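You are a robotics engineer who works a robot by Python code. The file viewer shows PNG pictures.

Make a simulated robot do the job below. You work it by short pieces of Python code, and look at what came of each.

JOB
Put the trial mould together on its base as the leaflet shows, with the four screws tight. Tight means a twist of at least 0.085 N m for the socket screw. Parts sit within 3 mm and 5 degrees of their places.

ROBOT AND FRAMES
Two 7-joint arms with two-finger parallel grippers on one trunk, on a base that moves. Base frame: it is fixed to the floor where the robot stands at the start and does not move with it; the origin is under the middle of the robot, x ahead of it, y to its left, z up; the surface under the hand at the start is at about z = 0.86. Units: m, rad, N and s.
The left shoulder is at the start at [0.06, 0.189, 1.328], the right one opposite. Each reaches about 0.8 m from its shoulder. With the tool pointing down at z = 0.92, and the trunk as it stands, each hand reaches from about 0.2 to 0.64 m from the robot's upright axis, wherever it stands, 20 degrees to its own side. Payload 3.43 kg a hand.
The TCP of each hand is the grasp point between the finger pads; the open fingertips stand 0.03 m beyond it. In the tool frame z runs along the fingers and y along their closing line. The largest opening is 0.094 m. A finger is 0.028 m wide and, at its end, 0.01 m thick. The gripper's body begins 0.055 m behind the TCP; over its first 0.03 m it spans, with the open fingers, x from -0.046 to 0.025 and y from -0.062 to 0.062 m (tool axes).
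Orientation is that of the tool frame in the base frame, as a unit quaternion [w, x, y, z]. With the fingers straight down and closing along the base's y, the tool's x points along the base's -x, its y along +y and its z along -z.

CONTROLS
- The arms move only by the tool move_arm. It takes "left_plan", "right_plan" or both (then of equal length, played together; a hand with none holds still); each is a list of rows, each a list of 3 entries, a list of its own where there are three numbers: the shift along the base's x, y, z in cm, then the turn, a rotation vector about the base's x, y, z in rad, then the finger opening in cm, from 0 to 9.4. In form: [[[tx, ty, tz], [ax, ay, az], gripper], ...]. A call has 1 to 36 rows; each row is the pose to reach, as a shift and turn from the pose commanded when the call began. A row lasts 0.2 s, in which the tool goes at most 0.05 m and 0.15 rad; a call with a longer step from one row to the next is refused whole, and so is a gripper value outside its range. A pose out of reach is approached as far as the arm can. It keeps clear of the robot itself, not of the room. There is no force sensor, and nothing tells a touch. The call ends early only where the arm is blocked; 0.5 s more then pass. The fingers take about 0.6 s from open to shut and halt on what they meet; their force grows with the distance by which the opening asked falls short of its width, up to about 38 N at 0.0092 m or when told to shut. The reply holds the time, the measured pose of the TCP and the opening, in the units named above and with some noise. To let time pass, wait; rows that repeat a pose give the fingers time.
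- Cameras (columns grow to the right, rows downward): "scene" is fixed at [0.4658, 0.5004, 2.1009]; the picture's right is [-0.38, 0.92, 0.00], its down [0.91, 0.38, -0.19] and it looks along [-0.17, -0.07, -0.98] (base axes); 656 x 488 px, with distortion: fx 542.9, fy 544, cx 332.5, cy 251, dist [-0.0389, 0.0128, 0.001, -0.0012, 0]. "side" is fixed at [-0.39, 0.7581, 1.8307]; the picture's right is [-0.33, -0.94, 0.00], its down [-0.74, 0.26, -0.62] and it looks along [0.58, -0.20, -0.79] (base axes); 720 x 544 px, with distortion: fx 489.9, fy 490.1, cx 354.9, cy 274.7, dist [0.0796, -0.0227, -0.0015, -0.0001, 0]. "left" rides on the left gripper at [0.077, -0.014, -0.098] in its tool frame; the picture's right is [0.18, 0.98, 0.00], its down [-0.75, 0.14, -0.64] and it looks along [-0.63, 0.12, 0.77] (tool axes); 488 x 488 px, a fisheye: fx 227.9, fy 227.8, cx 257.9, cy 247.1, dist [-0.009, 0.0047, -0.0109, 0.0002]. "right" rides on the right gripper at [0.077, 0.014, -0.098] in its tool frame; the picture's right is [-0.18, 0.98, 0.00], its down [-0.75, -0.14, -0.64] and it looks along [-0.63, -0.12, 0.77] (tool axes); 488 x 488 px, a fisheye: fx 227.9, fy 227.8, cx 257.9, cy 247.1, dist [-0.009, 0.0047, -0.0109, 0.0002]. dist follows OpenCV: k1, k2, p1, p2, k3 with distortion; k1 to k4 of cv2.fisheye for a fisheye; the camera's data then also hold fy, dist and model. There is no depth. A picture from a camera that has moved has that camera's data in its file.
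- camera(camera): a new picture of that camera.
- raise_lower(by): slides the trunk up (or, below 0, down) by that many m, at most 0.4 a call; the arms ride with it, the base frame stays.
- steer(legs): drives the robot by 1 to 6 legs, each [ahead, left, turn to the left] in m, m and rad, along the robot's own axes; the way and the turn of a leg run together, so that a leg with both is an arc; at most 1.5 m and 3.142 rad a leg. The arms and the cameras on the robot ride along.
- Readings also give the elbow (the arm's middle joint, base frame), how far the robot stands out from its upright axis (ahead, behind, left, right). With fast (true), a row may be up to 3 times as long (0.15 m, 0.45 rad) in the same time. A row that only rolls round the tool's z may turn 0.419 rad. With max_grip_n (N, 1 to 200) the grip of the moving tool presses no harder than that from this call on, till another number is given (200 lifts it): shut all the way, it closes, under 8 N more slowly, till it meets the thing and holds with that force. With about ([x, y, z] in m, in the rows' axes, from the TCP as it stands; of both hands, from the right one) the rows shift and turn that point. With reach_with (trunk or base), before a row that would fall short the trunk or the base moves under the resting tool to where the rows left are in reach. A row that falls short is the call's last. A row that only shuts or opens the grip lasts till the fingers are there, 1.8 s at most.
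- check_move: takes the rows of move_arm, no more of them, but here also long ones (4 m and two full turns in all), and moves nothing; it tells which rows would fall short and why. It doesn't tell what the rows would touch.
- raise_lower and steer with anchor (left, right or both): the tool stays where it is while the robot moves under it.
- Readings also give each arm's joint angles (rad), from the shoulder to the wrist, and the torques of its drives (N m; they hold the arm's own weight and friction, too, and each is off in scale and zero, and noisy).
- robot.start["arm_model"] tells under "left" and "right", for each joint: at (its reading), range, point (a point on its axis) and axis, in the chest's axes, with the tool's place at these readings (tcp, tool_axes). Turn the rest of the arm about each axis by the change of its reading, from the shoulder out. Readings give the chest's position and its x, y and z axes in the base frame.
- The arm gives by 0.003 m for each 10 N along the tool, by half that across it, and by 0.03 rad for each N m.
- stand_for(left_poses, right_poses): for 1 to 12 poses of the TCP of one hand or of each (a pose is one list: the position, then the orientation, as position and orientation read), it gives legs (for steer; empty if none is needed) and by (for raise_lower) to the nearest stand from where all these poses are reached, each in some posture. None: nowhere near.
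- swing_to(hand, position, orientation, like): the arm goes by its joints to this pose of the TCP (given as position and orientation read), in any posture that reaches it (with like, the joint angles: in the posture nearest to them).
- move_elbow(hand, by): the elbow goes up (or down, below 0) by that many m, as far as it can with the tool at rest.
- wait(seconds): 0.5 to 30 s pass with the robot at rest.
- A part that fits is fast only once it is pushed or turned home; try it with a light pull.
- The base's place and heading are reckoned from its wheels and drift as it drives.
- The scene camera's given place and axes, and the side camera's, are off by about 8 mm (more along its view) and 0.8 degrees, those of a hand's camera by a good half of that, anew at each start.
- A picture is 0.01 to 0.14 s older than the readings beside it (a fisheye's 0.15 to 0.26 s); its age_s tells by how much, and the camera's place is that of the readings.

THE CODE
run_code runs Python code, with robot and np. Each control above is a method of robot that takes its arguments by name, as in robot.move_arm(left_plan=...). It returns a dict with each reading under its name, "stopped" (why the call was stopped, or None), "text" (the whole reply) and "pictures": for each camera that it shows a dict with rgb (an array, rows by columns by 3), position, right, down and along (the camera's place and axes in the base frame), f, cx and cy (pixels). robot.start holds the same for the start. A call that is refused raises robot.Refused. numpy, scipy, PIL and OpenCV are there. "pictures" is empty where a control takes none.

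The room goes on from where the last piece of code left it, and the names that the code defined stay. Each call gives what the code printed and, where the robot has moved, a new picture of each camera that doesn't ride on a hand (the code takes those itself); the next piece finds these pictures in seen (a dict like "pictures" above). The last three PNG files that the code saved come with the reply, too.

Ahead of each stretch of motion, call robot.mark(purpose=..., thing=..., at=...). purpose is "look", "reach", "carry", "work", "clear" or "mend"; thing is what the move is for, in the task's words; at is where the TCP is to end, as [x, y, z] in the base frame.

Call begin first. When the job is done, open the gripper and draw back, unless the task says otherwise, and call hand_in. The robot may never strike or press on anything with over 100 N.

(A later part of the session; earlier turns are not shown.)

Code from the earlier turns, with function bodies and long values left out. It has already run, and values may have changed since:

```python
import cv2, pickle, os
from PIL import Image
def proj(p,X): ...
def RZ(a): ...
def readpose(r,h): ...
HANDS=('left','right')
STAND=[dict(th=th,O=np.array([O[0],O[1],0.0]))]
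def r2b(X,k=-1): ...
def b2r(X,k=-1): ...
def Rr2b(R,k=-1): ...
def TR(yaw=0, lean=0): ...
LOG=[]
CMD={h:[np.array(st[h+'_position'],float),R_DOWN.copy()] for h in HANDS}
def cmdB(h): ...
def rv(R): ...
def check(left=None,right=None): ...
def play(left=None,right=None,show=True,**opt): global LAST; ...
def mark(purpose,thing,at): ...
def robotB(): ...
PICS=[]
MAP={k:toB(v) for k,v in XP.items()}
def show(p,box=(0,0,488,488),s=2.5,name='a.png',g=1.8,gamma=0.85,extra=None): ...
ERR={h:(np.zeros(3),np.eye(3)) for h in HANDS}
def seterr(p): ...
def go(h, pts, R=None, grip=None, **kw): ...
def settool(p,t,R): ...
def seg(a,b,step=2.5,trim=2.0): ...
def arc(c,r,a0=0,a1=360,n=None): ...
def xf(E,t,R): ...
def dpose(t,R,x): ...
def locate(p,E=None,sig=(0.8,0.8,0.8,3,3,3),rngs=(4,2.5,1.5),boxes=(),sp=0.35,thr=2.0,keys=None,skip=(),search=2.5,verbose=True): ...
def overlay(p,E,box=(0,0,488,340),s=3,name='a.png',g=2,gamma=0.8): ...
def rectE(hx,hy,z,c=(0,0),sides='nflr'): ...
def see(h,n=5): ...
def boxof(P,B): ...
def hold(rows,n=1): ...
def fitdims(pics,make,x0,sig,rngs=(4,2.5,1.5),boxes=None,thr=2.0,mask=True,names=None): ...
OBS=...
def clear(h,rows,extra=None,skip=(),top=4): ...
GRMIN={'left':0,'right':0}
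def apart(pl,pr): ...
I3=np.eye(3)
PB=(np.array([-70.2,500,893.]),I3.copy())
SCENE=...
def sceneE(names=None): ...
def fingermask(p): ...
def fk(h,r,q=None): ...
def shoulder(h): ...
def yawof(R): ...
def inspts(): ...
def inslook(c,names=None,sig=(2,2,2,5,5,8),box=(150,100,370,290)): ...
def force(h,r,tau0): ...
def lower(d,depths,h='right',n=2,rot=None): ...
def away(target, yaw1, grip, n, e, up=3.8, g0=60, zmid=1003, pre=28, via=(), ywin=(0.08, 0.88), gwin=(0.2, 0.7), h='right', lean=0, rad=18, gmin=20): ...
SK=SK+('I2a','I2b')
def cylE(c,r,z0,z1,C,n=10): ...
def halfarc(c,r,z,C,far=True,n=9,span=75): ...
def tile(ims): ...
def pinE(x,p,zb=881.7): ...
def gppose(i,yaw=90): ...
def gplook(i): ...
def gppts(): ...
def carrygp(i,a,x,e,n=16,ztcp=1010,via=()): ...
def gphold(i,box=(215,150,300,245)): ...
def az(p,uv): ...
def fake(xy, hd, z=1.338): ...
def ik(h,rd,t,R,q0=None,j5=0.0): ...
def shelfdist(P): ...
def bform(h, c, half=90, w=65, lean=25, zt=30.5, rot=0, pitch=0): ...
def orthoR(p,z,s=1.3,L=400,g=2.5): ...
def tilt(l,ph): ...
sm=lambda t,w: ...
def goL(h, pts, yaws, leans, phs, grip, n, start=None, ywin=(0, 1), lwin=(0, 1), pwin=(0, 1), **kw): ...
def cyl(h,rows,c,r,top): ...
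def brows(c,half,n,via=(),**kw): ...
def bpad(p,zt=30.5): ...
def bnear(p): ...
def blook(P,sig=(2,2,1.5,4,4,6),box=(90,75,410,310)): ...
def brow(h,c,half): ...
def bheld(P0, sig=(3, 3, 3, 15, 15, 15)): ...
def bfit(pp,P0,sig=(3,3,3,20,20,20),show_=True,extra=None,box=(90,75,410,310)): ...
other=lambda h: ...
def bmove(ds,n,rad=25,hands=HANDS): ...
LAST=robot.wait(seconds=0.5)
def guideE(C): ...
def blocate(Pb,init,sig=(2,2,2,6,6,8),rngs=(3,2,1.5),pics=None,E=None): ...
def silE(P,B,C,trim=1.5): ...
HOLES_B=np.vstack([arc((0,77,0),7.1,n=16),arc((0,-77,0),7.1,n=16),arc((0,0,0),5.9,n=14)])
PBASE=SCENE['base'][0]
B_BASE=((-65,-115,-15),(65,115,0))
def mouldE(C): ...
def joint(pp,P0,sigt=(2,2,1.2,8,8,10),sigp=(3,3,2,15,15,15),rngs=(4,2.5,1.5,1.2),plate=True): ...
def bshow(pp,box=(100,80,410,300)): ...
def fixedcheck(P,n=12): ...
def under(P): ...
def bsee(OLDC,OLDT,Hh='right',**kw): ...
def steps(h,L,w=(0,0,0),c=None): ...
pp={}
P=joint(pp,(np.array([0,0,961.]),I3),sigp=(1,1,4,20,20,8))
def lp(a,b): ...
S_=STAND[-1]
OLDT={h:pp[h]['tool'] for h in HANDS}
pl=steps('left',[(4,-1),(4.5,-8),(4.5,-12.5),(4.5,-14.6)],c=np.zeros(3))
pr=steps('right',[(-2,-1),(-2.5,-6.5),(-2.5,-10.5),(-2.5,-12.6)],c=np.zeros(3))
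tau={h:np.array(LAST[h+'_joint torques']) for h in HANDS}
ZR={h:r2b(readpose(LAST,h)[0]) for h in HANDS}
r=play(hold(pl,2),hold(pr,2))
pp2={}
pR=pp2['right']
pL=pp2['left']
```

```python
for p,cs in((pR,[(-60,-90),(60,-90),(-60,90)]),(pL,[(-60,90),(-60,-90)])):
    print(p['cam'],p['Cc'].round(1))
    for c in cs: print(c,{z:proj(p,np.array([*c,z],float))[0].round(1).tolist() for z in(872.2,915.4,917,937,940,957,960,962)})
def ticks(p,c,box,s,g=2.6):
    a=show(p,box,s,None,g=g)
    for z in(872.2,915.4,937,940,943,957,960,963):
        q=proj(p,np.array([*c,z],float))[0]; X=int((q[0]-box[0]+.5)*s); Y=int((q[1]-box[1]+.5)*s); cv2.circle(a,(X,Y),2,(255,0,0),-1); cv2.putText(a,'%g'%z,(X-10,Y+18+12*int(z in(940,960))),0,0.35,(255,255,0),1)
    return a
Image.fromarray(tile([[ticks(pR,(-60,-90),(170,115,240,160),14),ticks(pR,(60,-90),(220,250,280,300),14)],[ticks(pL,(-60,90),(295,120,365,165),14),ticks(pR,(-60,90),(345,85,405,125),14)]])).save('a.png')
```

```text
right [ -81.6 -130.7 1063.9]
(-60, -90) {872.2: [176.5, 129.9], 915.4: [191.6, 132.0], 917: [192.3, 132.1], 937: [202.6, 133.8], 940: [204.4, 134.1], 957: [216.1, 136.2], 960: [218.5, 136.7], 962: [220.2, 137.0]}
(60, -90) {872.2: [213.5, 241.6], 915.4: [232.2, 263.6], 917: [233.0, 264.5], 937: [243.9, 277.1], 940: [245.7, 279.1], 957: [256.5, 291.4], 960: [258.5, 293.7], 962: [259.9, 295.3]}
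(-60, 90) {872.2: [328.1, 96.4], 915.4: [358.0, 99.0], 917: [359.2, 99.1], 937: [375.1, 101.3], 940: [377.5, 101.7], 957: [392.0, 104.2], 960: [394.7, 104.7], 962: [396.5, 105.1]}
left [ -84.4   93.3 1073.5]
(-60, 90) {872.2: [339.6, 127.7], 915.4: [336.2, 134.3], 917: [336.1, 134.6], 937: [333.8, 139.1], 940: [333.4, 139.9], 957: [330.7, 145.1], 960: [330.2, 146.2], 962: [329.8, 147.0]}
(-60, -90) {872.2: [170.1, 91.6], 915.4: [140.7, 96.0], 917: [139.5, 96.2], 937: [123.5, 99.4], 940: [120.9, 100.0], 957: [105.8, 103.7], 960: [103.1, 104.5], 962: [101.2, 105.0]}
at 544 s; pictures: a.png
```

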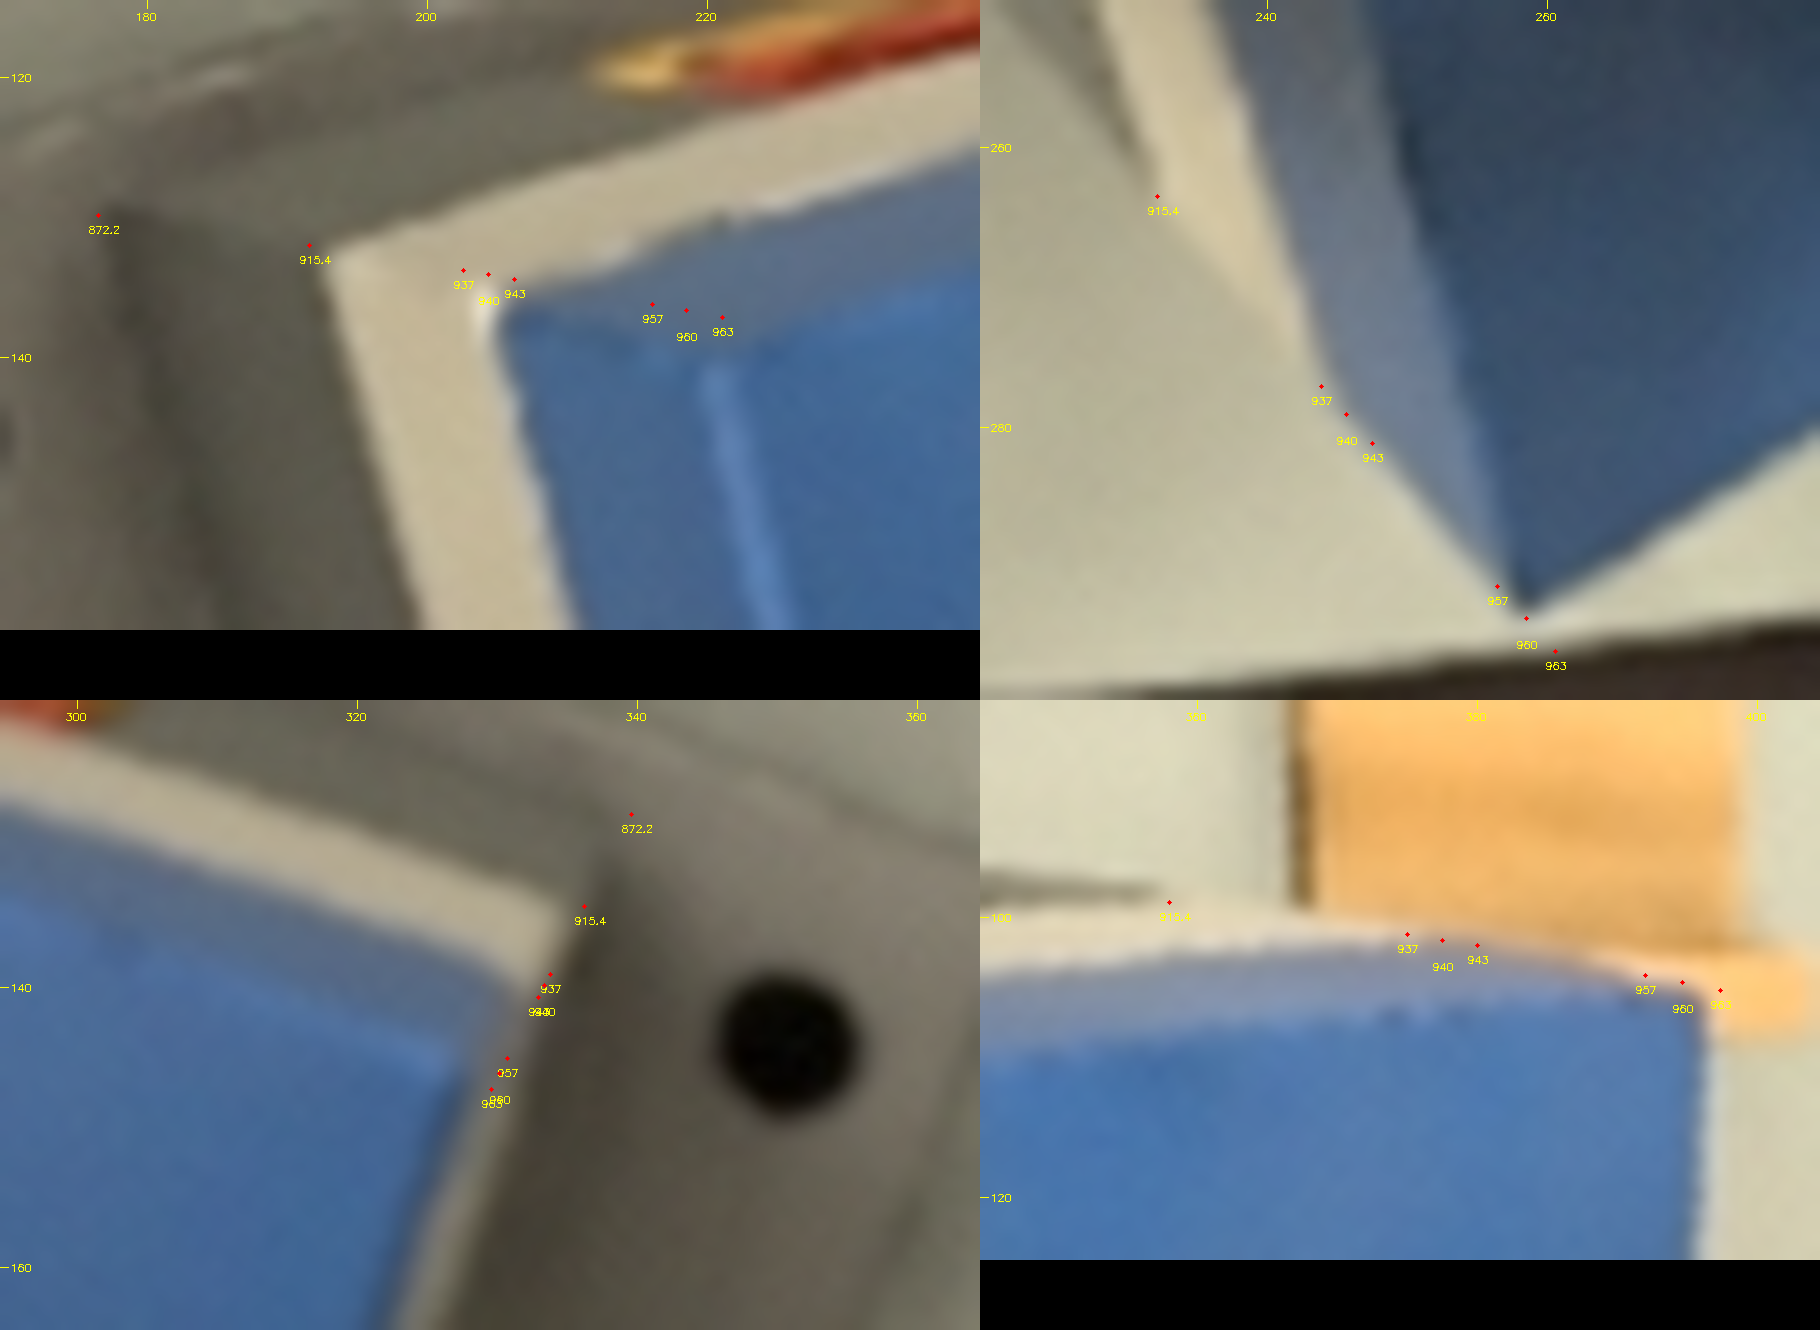

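```python
for p in PICS[-30:]:
    print(p['id'],p['cam'],p['stand'],'tool' in p and p['tool'][0].round(1),'Cc' in p and p['Cc'].round(0),p.get('grip'))
print(PB, SCENE.keys(), HOLES_B[::12].round(1))
```

```text
205 left 6 [-71.3 571.1 939.2] [-147.  598. 1040.] 80.4
206 right 6 [-70.8 412.5 938.4] [-150.  373. 1029.] 55.800000000000004
207 scene 6 False [ 200.    3. 2095.] None
208 side 6 False [-476.  592. 1827.] None
209 left 6 [-71.2 578.3 938.3] [-148.  606. 1038.] 80.4
210 right 6 [-71.4 418.3 938.4] [-152.  381. 1029.] 55.800000000000004
211 left 6 [-71.3 570.6 917.6] [-148.  597. 1018.] 80.4
212 right 6 [-69.4 412.8 914.6] [-150.  375. 1005.] 55.800000000000004
213 left 6 [-69.  562.5 927.6] [-146.  586. 1028.] 82.9
214 right 6 [-71.8 420.9 921.3] [-151.  387. 1014.] 58.4
215 scene 6 False [ 200.    3. 2095.] None
216 side 6 False [-476.  592. 1827.] None
217 left 6 [ -22.7  452.9 1030.3] [-100.  476. 1131.] 83.9
218 right 6 [ -26.   312.1 1023.3] [-105.  278. 1116.] 59.4
219 left 7 [   0.3   61.8 1030.3] [ -76.   84. 1131.] 83.9
220 right 7 [  -2.1  -76.6 1023.5] [ -81. -111. 1117.] 59.4
221 side 7 False [-476.  592. 1827.] None
222 scene 7 False [ 200.    3. 2095.] None
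223 left 7 [   0.2   62.5 1014.2] [ -77.   85. 1114.] 83.9
224 right 7 [  -1.8  -75.9 1007.5] [ -82. -110. 1100.] 59.4
225 left 7 [  -0.4   62.6 1000.3] [ -79.   84. 1100.] 83.8
226 right 7 [ -1.7 -76.  994.4] [ -82. -111. 1086.] 59.1
227 left 7 [ -3.   66.5 987.6] [ -84.   90. 1085.] 80.4
228 right 7 [ -0.5 -86.7 983.8] [ -82. -126. 1073.] 56.300000000000004
229 side 7 False [-476.  592. 1827.] None
230 scene 7 False [ 200.    3. 2095.] None
231 side 7 False [-476.  592. 1827.] None
232 scene 7 False [ 200.    3. 2095.] None
233 left 7 [ -3.   70.  976.6] [ -84.   93. 1074.] 80.69999999999999
234 right 7 [ -0.1 -90.3 975.4] [ -82. -131. 1064.] 56.800000000000004
(array([-70.2, 500. , 893. ]), array([[1., 0., 0.],
       [0., 1., 0.],
       [0., 0., 1.]])) dict_keys(['blue', 'railR', 'railL', 'base', 'rack', 'leaf', 'red', 'core', 'ins1', 'ins2']) [[  7.   78.4   0.   -0.2   1.    0. ]
 [  1.4  70.    0.    1.    0.2   0. ]
 [ -7.  -78.4   0.    0.2  -1.    0. ]
 [ -2.6   5.3   0.   -0.9  -0.4   0. ]]
at 544 s; pictures: none, as the robot has not moved
```

```python
def blueE(x,p,P0,top=True):
    Pq=dpose(*P0,x[:6]); hx,hy,th=x[6:9]; c=P0[1].T@(p['Cc']-P0[0]); E=[]
    def ln(a,b,n): a=np.array(a,float); b=np.array(b,float); s=(np.arange(n)+.5)/n; return np.c_[a+(b-a)*s[:,None],np.tile((b-a)/np.linalg.norm(b-a),(n,1))]
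    fr={'n':c[0]<-60,'f':c[0]>60,'l':c[1]>90,'r':c[1]<-90}; d={'n':((-hx,-hy+2),(-hx,hy-2),70),'f':((hx,-hy+2),(hx,hy-2),70),'l':((-hx+2,hy),(hx-2,hy),50),'r':((-hx+2,-hy),(hx-2,-hy),50)}
    for k,(a,b,n) in d.items():
        if fr[k]: E.append(ln((*a,-th),(*b,-th),n))
        if not fr[k] or top: E.append(ln((*a,0),(*b,0),n))
    for sx,kx in((-1,'n'),(1,'f')):
        for sy,ky in((-1,'r'),(1,'l')):
            if fr[kx]!=fr[ky]: E.append(ln((sx*hx,sy*hy,-th+2),(sx*hx,sy*hy,-2),10))
    if not p.get('pins'): E+= [arc((0,77,0),x[9],n=20),arc((0,-77,0),x[9],n=20)]
    E.append(arc((0,0,0),x[10],n=20)); return xf(np.vstack(E),*Pq)
def otherhand(p):
    q=PICS[p['id']+(1 if p['cam']=='left' else -1)]; t,R=q['tool']; w=q['grip']/2
    return [(t,R,(-17,w-3,-60),(17,w+17,37)),(t,R,(-17,-w-17,-60),(17,-w+3,37)),(t,R,(-50,-65,-200),(40,65,-50))]
res={}
for i in (205,206,209,210,211,212):
    p=PICS[i]; print(i,p['cam'],end=' ')
    res[i]=fitdims([p],lambda x,p: blueE(x,p,PB),[0,0,0,0,0,0,60,90,20,7.2,6],(3,3,3,20,20,20,0.6,0.6,3,0.5,0.5),rngs=(3,2,1.5,1.2),boxes=lambda x,p: otherhand(p))
Image.fromarray(tile([[overlay(PICS[i],blueE(res[i],PICS[i],PB),(110,80,410,310),3.2,None,g=2.4) for i in(211,212)],[overlay(PICS[i],blueE(res[i],PICS[i],PB),(110,80,410,310),3.2,None,g=2.4) for i in(209,210)]])).save('a.png')
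```

```text
205 left dims [-0.48  0.02  0.93  1.58  5.56 -0.23 59.89 90.02 15.95  7.26  5.85] +- [0.46 0.39 0.85 3.62 8.45 1.31 0.4  0.36 1.47 0.26 0.45] n [211] med 0.2
206 right dims [ 1.28  0.28 -1.15  7.7  12.17  1.74 61.14 89.44 20.68  7.25  6.27] +- [0.42 0.66 0.68 3.33 5.07 1.33 0.33 0.43 1.   0.29 0.29] n [265] med 0.16
209 left dims [-0.34  0.21  0.67  2.58 -1.94 -2.93 59.36 89.9  23.29  7.21  6.28] +- [0.31 0.26 0.46 2.84 4.51 1.26 0.25 0.23 1.25 0.14 0.23] n [304] med 0.27
210 right dims [ 0.18  0.47 -0.44 -0.16 -3.07 -1.09 60.06 90.33 21.07  7.41  5.98] +- [0.32 0.35 0.48 2.53 3.59 1.09 0.26 0.26 0.67 0.18 0.19] n [314] med 0.17
211 left dims [ 0.08  0.02 -0.4  -9.4   2.01 -6.9  60.38 89.53 18.05  7.37  6.  ] +- [0.36 0.23 0.47 3.38 4.19 1.07 0.31 0.22 0.97 0.14 0.5 ] n [303] med 0.28
212 right dims [-0.26 -0.3   0.29  0.37 -0.47 -0.28 59.81 89.75 20.36  7.16  5.96] +- [0.29 0.34 0.37 1.9  2.77 0.88 0.23 0.23 0.41 0.15 0.17] n [365] med 0.14
at 544 s; pictures: a.png
```

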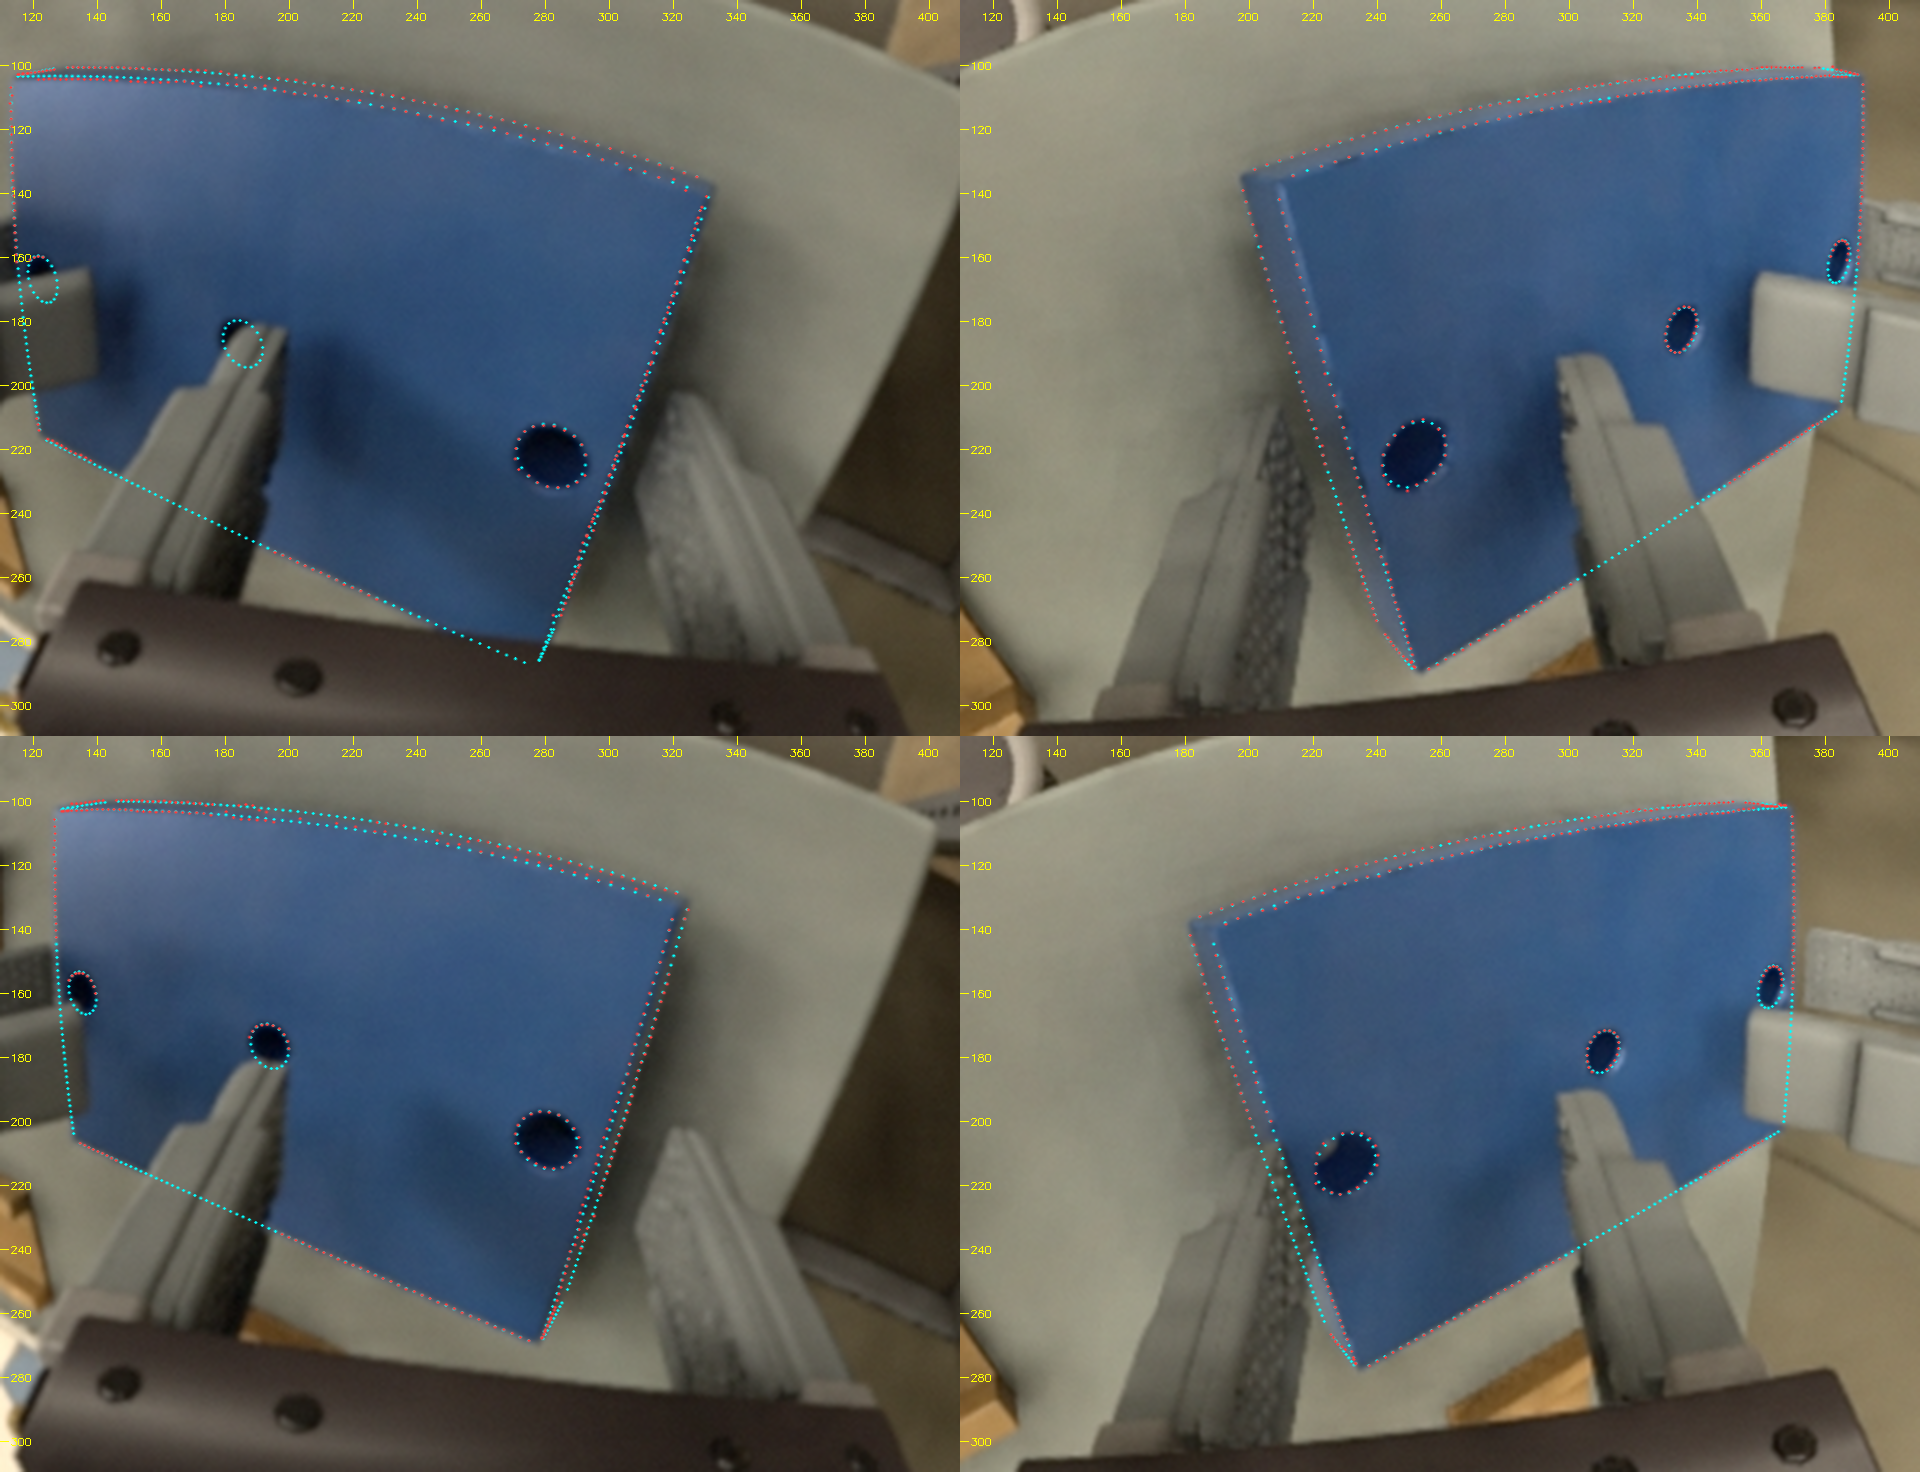

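```python
print(shoulder('right'),shoulder('left'),robotB())
for h in HANDS: print(h,cmdB(h)[0].round(1),yawof(cmdB(h)[1]).round(1),cmdB(h)[1].round(2))
for st,c,r in LOG:
    t,R=readpose(r,'right'); t=r2b(t,st)
    if t[1]<-255 and t[0]>150 and t[2]<960: print(st,t.round(),yawof(Rr2b(R,st)).round(),np.round(r['right_joint angles'],2),r['chest position'][2], r2b(fk('right',r)[0][0],st)[:2].round())
```

```text
[-176.0497 -336.4807] [-366.4137  -10.251 ] (array([-324.6314, -197.3361]), np.float64(30.305177103981173))
left [ -2.4  69.4 974.7] 1.4 [[-1.   -0.01  0.05]
 [-0.02  0.93 -0.38]
 [-0.04 -0.38 -0.93]]
right [ -0.  -87.6 971.1] 0.7 [[-1.   -0.03  0.03]
 [-0.01  0.85  0.53]
 [-0.04  0.53 -0.85]]
1 [ 286. -420.  952.] 90.0 [ 0.64  1.12  0.31  1.23 -0.    0.48 -1.68] 1.3275 [-174. -369.]
1 [ 282. -418.  906.] 90.0 [ 0.63  1.26  0.31  1.13  0.    0.44 -1.68] 1.3275 [-173. -369.]
5 [ 174. -268.  927.] 90.0 [ 0.35  0.88  0.74  1.39 -0.04  0.13 -1.36] 1.3397 [-171. -329.]
5 [ 174. -318.  927.] 90.0 [ 0.49  0.87  0.76  1.4  -0.03  0.12 -1.52] 1.3397 [-172. -328.]
at 544 s; pictures: none, as the robot has not moved
```

```python
qn=np.array(LAST['right_joint angles']); SP=np.array([170.6,-395.15])
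for yaw in(0,30,60,90):
    q,e,Pj=ik('right',LAST,np.r_[SP,945],TR(yaw),q0=np.array([0.6,0.9,0.7,1.4,0,0.1,-1.0])); print(yaw,q.round(2),round(e,2))
for nm,X in(('mould',[0,0,1000]),('ring',[275.5,-110.7,893]),('ringH',[275.5,-110.7,1010])):
    for yaw in(0,30,60):
        q,e,Pj=ik('right',LAST,np.array(X,float),TR(yaw),q0=np.array([0.0,0.9,0.7,1.4,0,0.1,0])); print(nm,yaw,q.round(2),round(e,2))
Pj,Aj,t_,R_=fk('right',LAST); print(r2b(Pj).round()); print((Aj@RZ(STAND[-1]['th'])).round(2))
```

```text
0 [ 0.7   0.52  1.58  0.58 -0.    0.47 -0.17] 0.02
30 [ 0.7   0.52  1.58  0.58 -0.    0.47 -0.69] 0.02
60 [ 0.7   0.52  1.58  0.58 -0.    0.47 -1.21] 0.02
90 [ 0.7   0.52  1.58  0.58 -0.    0.47 -1.74] 0.02
mould 0 [-0.56  0.56  1.06  1.11 -0.    0.41  1.09] 0.02
mould 30 [-0.56  0.56  1.06  1.11 -0.    0.41  0.57] 0.02
mould 60 [-0.56  0.56  1.06  1.11 -0.    0.41  0.04] 0.02
ring 0 [ 0.07  1.52  0.3   0.61 -0.    0.7   0.46] 0.01
ring 30 [ 0.06  1.52  0.3   0.61 -0.    0.7  -0.06] 0.01
ring 60 [ 0.06  1.52  0.3   0.61 -0.    0.7  -0.58] 0.01
ringH 0 [ 0.06  1.07  0.46  0.88 -0.    0.73  0.46] 0.01
ringH 30 [ 0.06  1.07  0.46  0.88 -0.    0.73 -0.06] 0.01
ringH 60 [ 0.06  1.07  0.46  0.88 -0.    0.73 -0.58] 0.01
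[[-176. -336. 1248.]
 [-176. -337. 1348.]
 [-140. -308. 1500.]
 [ -29. -219. 1420.]
 [  -4. -198. 1333.]
 [  -6. -200. 1149.]
 [  -4. -162. 1090.]]
[[-0.    0.   -1.  ]
 [-0.63  0.78  0.  ]
 [-0.63  0.78  0.  ]
 [-0.63  0.78  0.  ]
 [-0.01 -0.01 -1.  ]
 [ 1.   -0.08 -0.01]
 [ 0.03  0.54 -0.84]]
at 544 s; pictures: none, as the robot has not moved
```

```python
def fake(h,t,R,like,grip=None):
    p=dict(like); p.pop('mask',None); p['obs']={}; settool(p,np.array(t,float),R)
    if grip: p['grip']=grip
    return p
seam=np.array([[-60,-90,937],[0,-90,937],[60,-90,937],[60,0,937],[60,90,937]],float)
for yaw in(0,20,35,50,65):
    p=fake('right',np.r_[SP,945],TR(yaw),pR,45); m=fingermask(p); U=proj(p,seam).round().astype(int)
    print(yaw,[(tuple(u.tolist()),int(m[u[1],u[0]]>0) if 0<=u.min() and u.max()<488 else 'out') for u in U])
seamL=np.array([[-60,-90,937],[-60,0,937],[-60,90,937],[0,90,937],[60,90,937]],float)
for X,yaw in(((-59,276,990),0),((-80,260,960),0),((-100,260,960),10),((-110,260,960),20)):
    p=fake('left',X,TR(yaw),pL,80); m=fingermask(p); U=proj(p,seamL).round().astype(int)
    print(X,yaw,p['Cc'].round(),[(tuple(u.tolist()),int(m[u[1],u[0]]>0) if 0<=u.min() and u.max()<488 else 'out') for u in U])
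Image.fromarray(tile([[show(pR,s=1.8,name=None),show(pL,s=1.8,name=None)]])).save('a.png')
```

```text
0 [((481, 55), 1), ((512, 80), 'out'), ((530, 119), 'out'), ((540, 136), 'out'), ((545, 148), 'out')]
20 [((537, 130), 'out'), ((540, 164), 'out'), ((531, 203), 'out'), ((539, 219), 'out'), ((543, 230), 'out')]
35 [((542, 194), 'out'), ((529, 225), 'out'), ((508, 257), 'out'), ((513, 273), 'out'), ((515, 284), 'out')]
50 [((522, 251), 'out'), ((501, 276), 'out'), ((473, 301), 0), ((475, 317), 0), ((475, 327), 1)]
65 [((488, 298), 'out'), ((462, 317), 0), ((432, 335), 1), ((429, 350), 1), ((427, 360), 1)]
(-59, 276, 990) 0 [-136.  261. 1092.] [((-6, 181), 'out'), ((18, 178), 1), ((61, 176), 0), ((75, 227), 0), ((89, 267), 0)]
(-80, 260, 960) 0 [-157.  245. 1062.] [((-12, 206), 'out'), ((12, 208), 1), ((58, 214), 0), ((77, 264), 0), ((95, 299), 1)]
(-100, 260, 960) 10 [-173.  232. 1062.] [((-18, 179), 'out'), ((5, 188), 1), ((52, 203), 0), ((64, 253), 0), ((76, 289), 0)]
(-110, 260, 960) 20 [-177.  220. 1062.] [((-18, 144), 'out'), ((1, 157), 1), ((45, 181), 0), ((49, 233), 0), ((55, 270), 0)]
at 544 s; pictures: a.png
```

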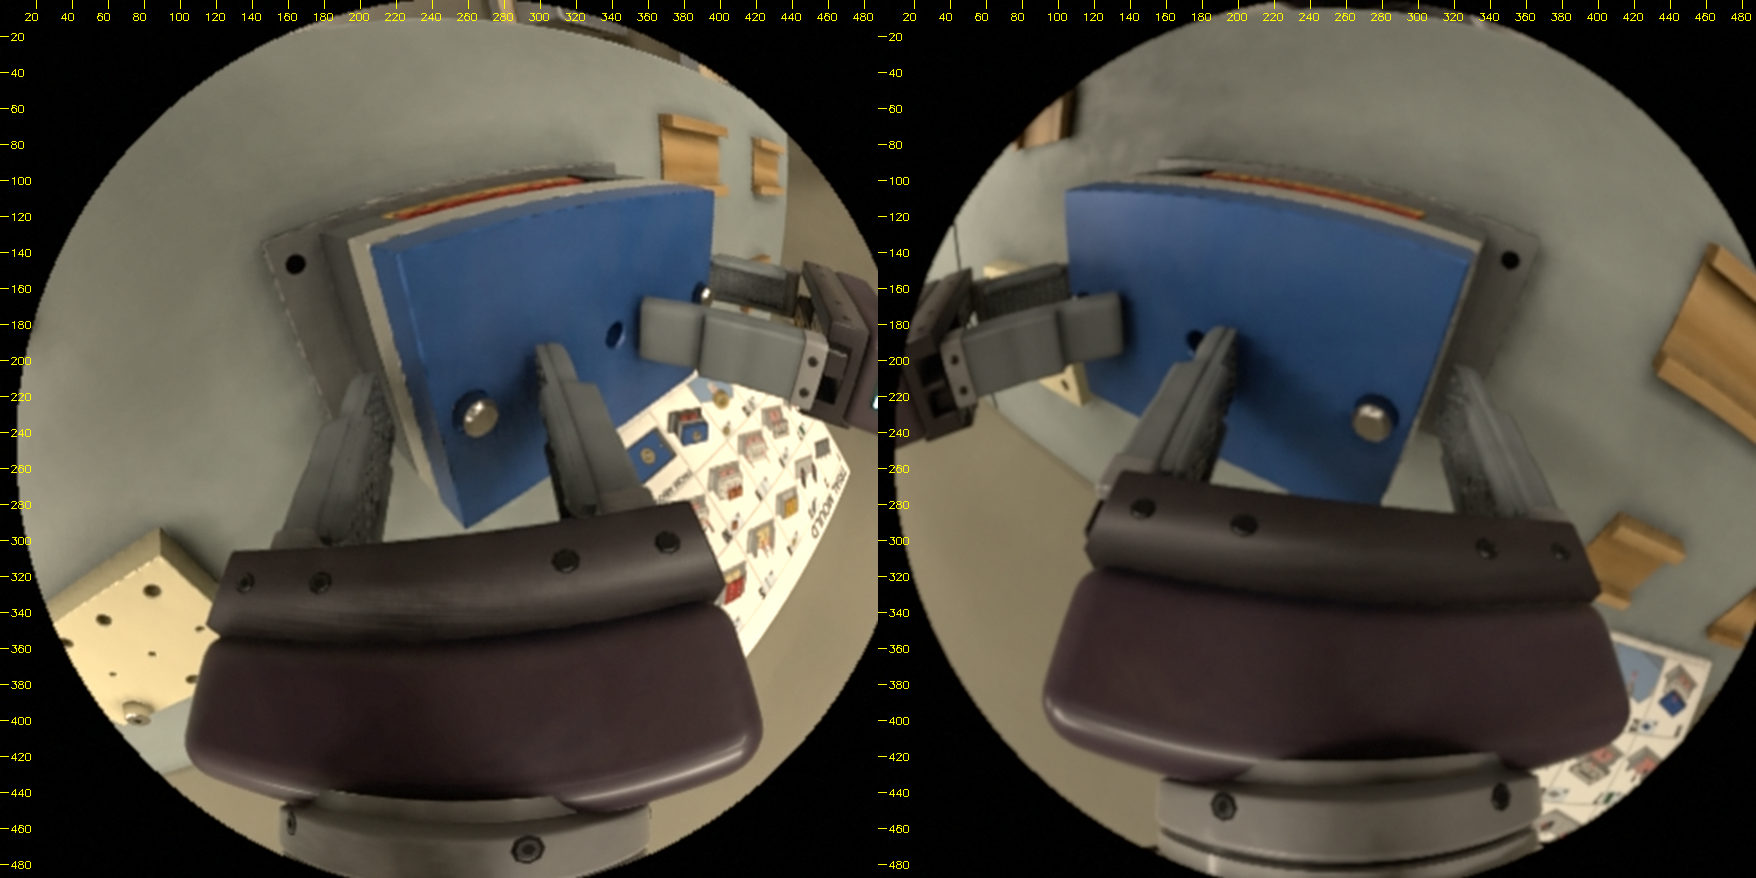

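```python
OBS['blue']=((-60,-90,937),(60,90,960)); SK0=SK
ERR['left']=(np.array([-0.7,1.0,-1.0]),ERR['left'][1]); ERR['right']=(np.array([0.5,-1.0,0.8]),I3)
tl=cmdB('left')[0]+ERR['left'][0]; tr=cmdB('right')[0]+ERR['right'][0]; N=22
pl=go('left',[tl+[0,4,36],[-12,190,1008],[-20,275,968]],None,80,n=14,rad=30)
pr=goL('right',[tr+[2,-5,48],[SP[0]-45,SP[1]+80,1015],np.r_[SP,968],np.r_[SP,925]],(0.7,60),(32,0),(90,'in'),46,N,ywin=(0.12,0.85),lwin=(0.15,0.85),pwin=(0.12,0.6),gwin=(0.3,0.7),rad=35)
GRMIN['left']=80; GRMIN['right']=46
clear('left',pl[1:],top=6); clear('right',pr,top=7); apart(pl,pr); check(pl,pr)
for r_ in pr[::2]: print(r_[0].round(),r_[1][:,2].round(2),round(yawof(r_[1])))
```

```text
right max step 27.4 0.123 d0 2.1
left 13 rows; nearest: [('blue', (-0.7, 0)), ('core', (4.4, 0)), ('g0', (12.0, 0)), ('railL', (14.2, 0)), ('ins2', (15.3, 0)), ('pin1', (16.5, 0))]
right 22 rows; nearest: [('blue', (-2.8, 0)), ('core', (3.9, 0)), ('sprue', (4.6, 20)), ('rack', (8.5, 21)), ('g1', (11.3, 2)), ('railR', (12.5, 0)), ('ins1', (13.2, 0))]
hands apart 46.3 0
every row is in reach
[ -0. -88. 972.] [ 0.03  0.53 -0.85] 1
[  1. -89. 984.] [ 0.    0.53 -0.85] 1
[  11. -108. 1011.] [-0.17  0.46 -0.87] 8
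[  36. -154. 1018.] [-0.32  0.28 -0.91] 16
[  63. -202. 1017.] [-0.33  0.09 -0.94] 24
[  89. -250. 1016.] [-0.26 -0.01 -0.97] 33
[ 116. -298. 1013.] [-0.17 -0.02 -0.99] 42
[ 141. -343.  997.] [-0.09  0.   -1.  ] 50
[ 163. -381.  968.] [-0.03  0.   -1.  ] 56
[ 170. -394.  937.] [ 0.  0. -1.] 60
[ 170. -394.  925.] [ 0.  0. -1.] 60
at 544 s; pictures: scene, side
```

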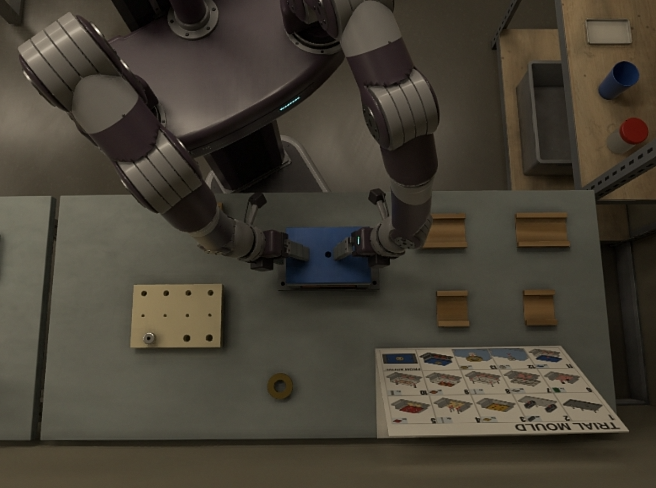

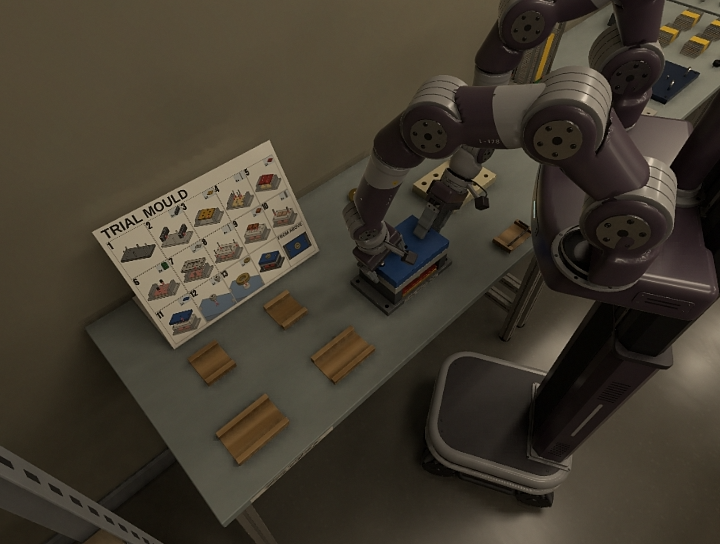

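```python
mark('reach','sprue bush',np.r_[SP,925]); r=play(pl,hold(pr,2))
aL=see('left'); aR=see('right')
Image.fromarray(tile([[show(aL,s=2,name=None),show(aR,s=2,name=None)]])).save('a.png')
```

```text
left B [-18.9 274.5 969.1] err [0.4 0.5 0.1] rot [-0.04  0.04 -0.09] grip 80.3 q [ 0.29  1.2   0.45  0.85  0.38  0.92 -1.08] tau [0.81, -19.75, -7.1, -2.57, 0.23, 0.47, 0.12]
right B [ 169.1 -395.3  926. ] err [-1.  -1.1  1.8] rot [ 0.07  0.14 -0.24] grip 45.7 q [ 0.7   1.03  0.5   1.53  0.04  0.07 -1.25] tau [-0.8, -13.05, -7.03, -1.14, -0.2, -0.18, -0.01]
t 549.5 stopped None chest z 1.3458
at 550 s; pictures: scene, side, a.png
```

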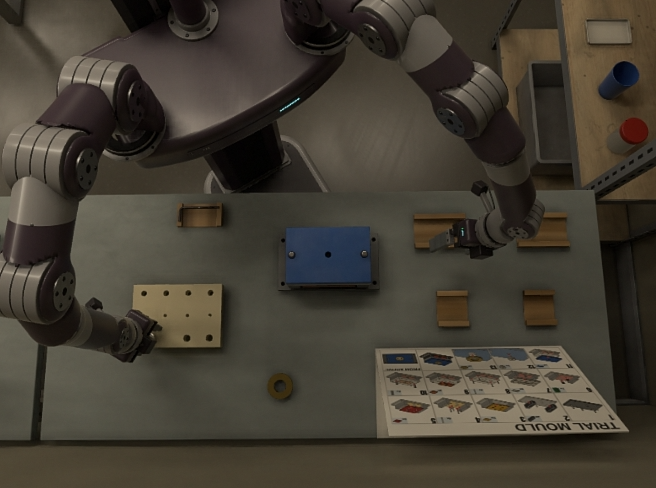

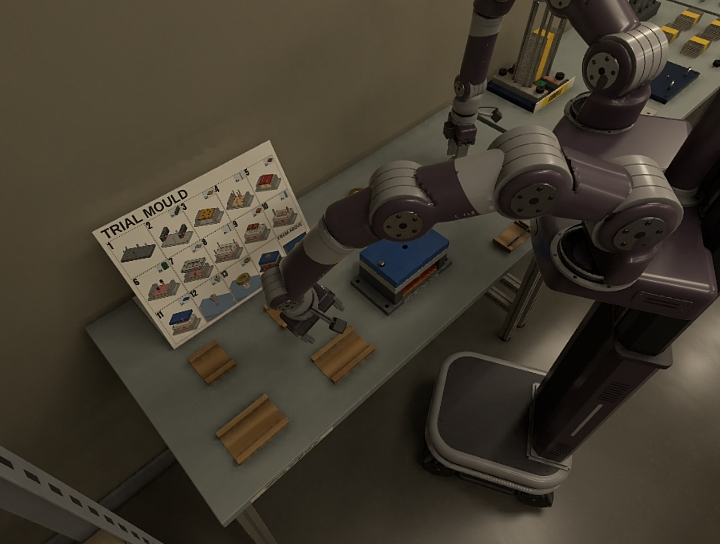

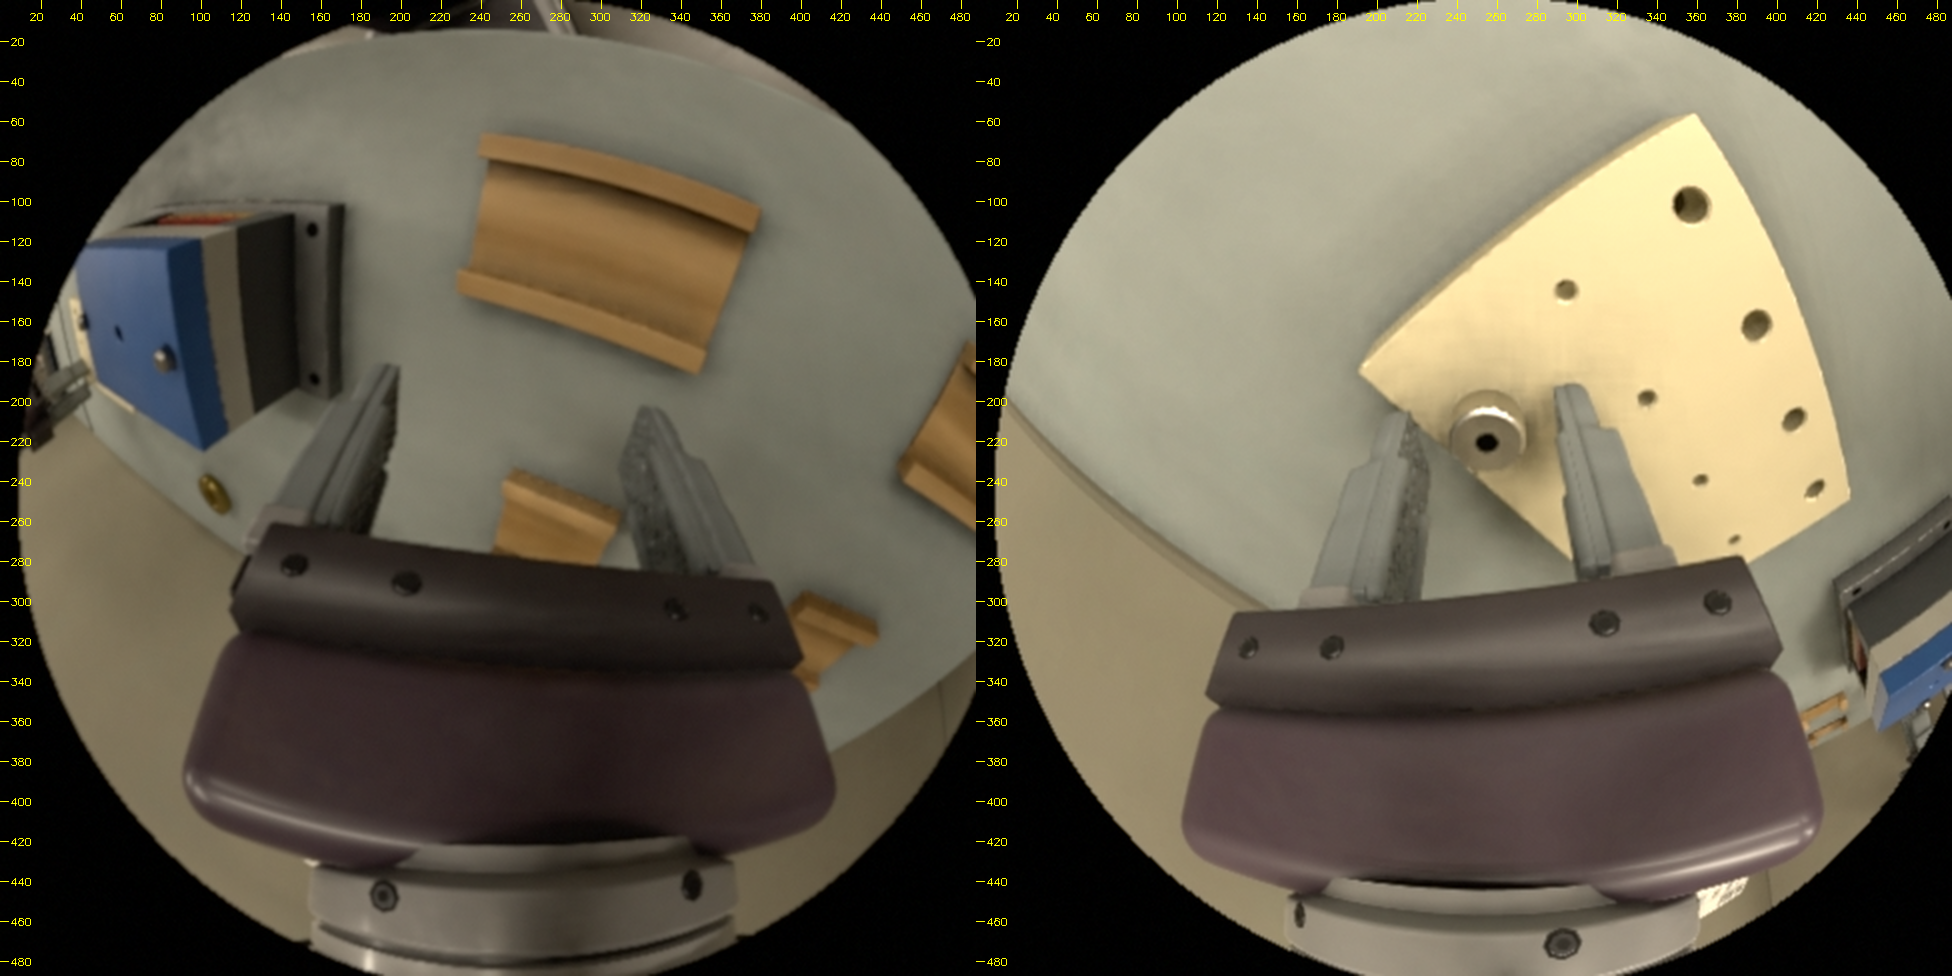

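```python
aL=see('left',12); aR=see('right',12)
Image.fromarray(tile([[show(aL,(60,95,185,235),8,None,g=2.6),show(aR,(420,245,488,375),9,None,g=2.0)]])).save('a.png')
```

```text
at 550 s; pictures: a.png
```

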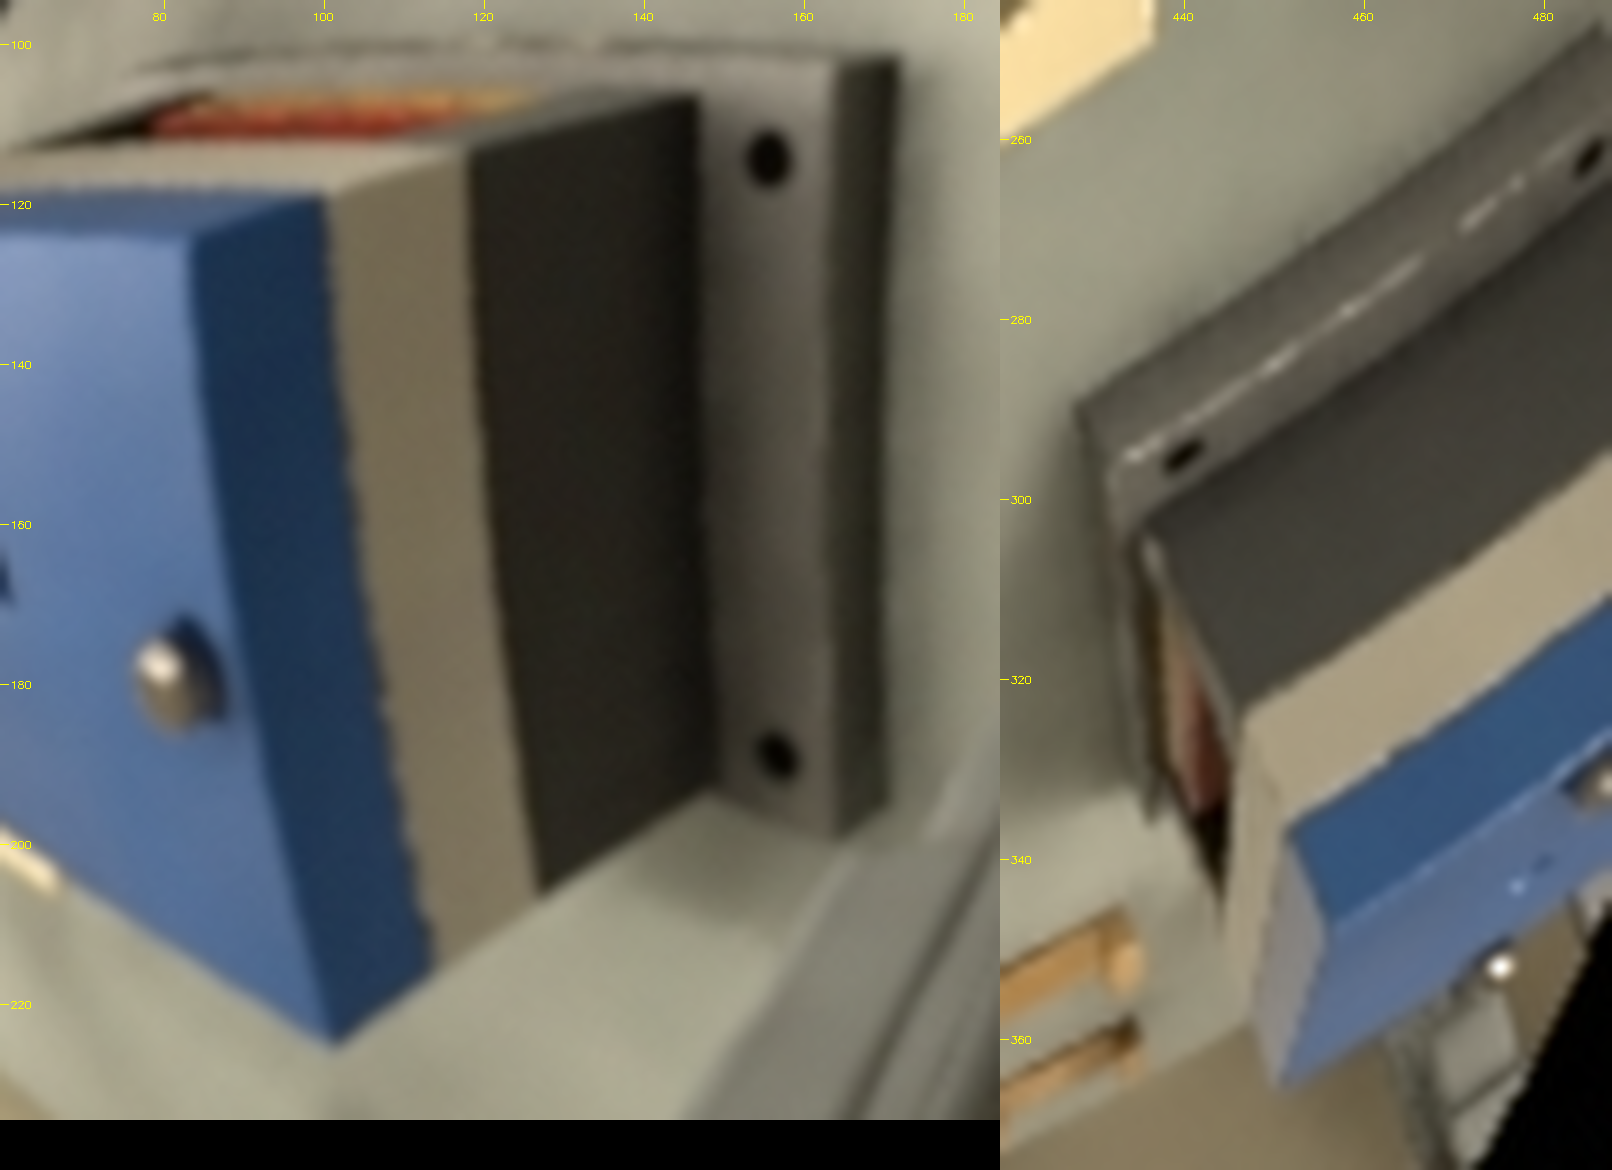

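```python
def stackE(x,p):
    # x: rail top, core top, blue top, blue x, blue y, blue yaw (mrad)
    C=p['Cc']; sg=1 if C[1]>0 else -1; k='l' if sg>0 else 'r'; Pb=(np.array([x[3],x[4],x[2]]),RZ(x[5]/1000))
    E=[rectE(58,90,x[0],sides=k),xf(rectE(58,90,x[1]-x[2],sides=k),*Pb),xf(rectE(58,90,-0.4,sides=k),*Pb),xf(rectE(60,88,-0.4,sides='f' if C[0]<0 else 'n'),*Pb),xf(rectE(58,90,-0.4,sides='r' if sg>0 else 'l'),*Pb),xf(arc((0,0,0),6,n=12),*Pb)]
    for sx in(-1,1): E+=[xf(seg((sx*60,sg*90,-19),(sx*60,sg*90,-3)),*Pb),seg((sx*60,sg*90,919),(sx*60,sg*90,934))]
    return np.vstack(E)
MB=[boxof(PBASE,B_BASE),(np.zeros(3),I3,(-60,-90,873),(60,90,959))]
E0=np.vstack([xf(silE(PBASE,B_BASE,aL['Cc']),*PBASE),xf(rectE(63,115,0,sides='l'),*PBASE),rectE(58,90,872.2,sides='l')]+[seg((sx*60,90,876),(sx*60,90,934)) for sx in(-1,1)]+[arc(MAP[k],4.3,n=12) for k in('BH1','BH2','BH3','BH4')])
print(PBASE,B_BASE)
locate(aL,E0,sig=(3,3,1.5,8,8,8),boxes=MB,skip=SK)
x=fitdims([aL],stackE,[915.4,937.4,959.5,0.5,-0.5,0],(2,2,2,1,0.5,5),rngs=(2.5,1.5,1.2))
im1=overlay(aL,np.vstack([E0,stackE(x,aL)]),(30,90,185,235),6,None,g=2.6)
locate(aR,sceneE(['rack']),sig=(3,3,2,6,6,8),boxes=[(np.r_[SP,882],I3,(-13,-13,0),(13,13,15))],skip=SK)
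Image.fromarray(tile([[im1,overlay(aR,sceneE(['rack']),(180,45,445,290),3.6,None,g=1.2)]])).save('a.png')
```

```text
(array([  0.    ,   0.    , 872.2064]), array([[1., 0., 0.],
       [0., 1., 0.],
       [0., 0., 1.]])) ((-65, -115, -15), (65, 115, 0))
left 237 moved [-0.65  0.34  0.74  5.32 -7.64  5.35] +- [0.45 0.61 0.9  4.79 2.53 1.4 ] {'BH2': [0.3, 0.1], 'BH3': [0.3, -0.2]} edges 306 0.23
   tool [-20.65 275.34 968.74] [-21.97  -2.78   0.87] err [-1.35  1.34 -0.26] [ 1.5  0.4 -0.8]
dims [916.6  938.24 960.19   0.22  -0.79   2.1 ] +- [0.15 0.3  0.2  0.33 0.41 2.55] n [258] med 0.1
right 238 moved [-2.45 -1.32 -0.07  0.54  0.27 -7.54] +- [0.39 0.12 0.25 1.93 4.77 1.1 ] {} edges 185 0.07
   tool [ 168.15 -396.47  924.93] [ 0.04 -0.   59.57] err [-1.95 -2.32  0.73] [ 0.5  0.3 -7.5]
at 550 s; pictures: a.png
```

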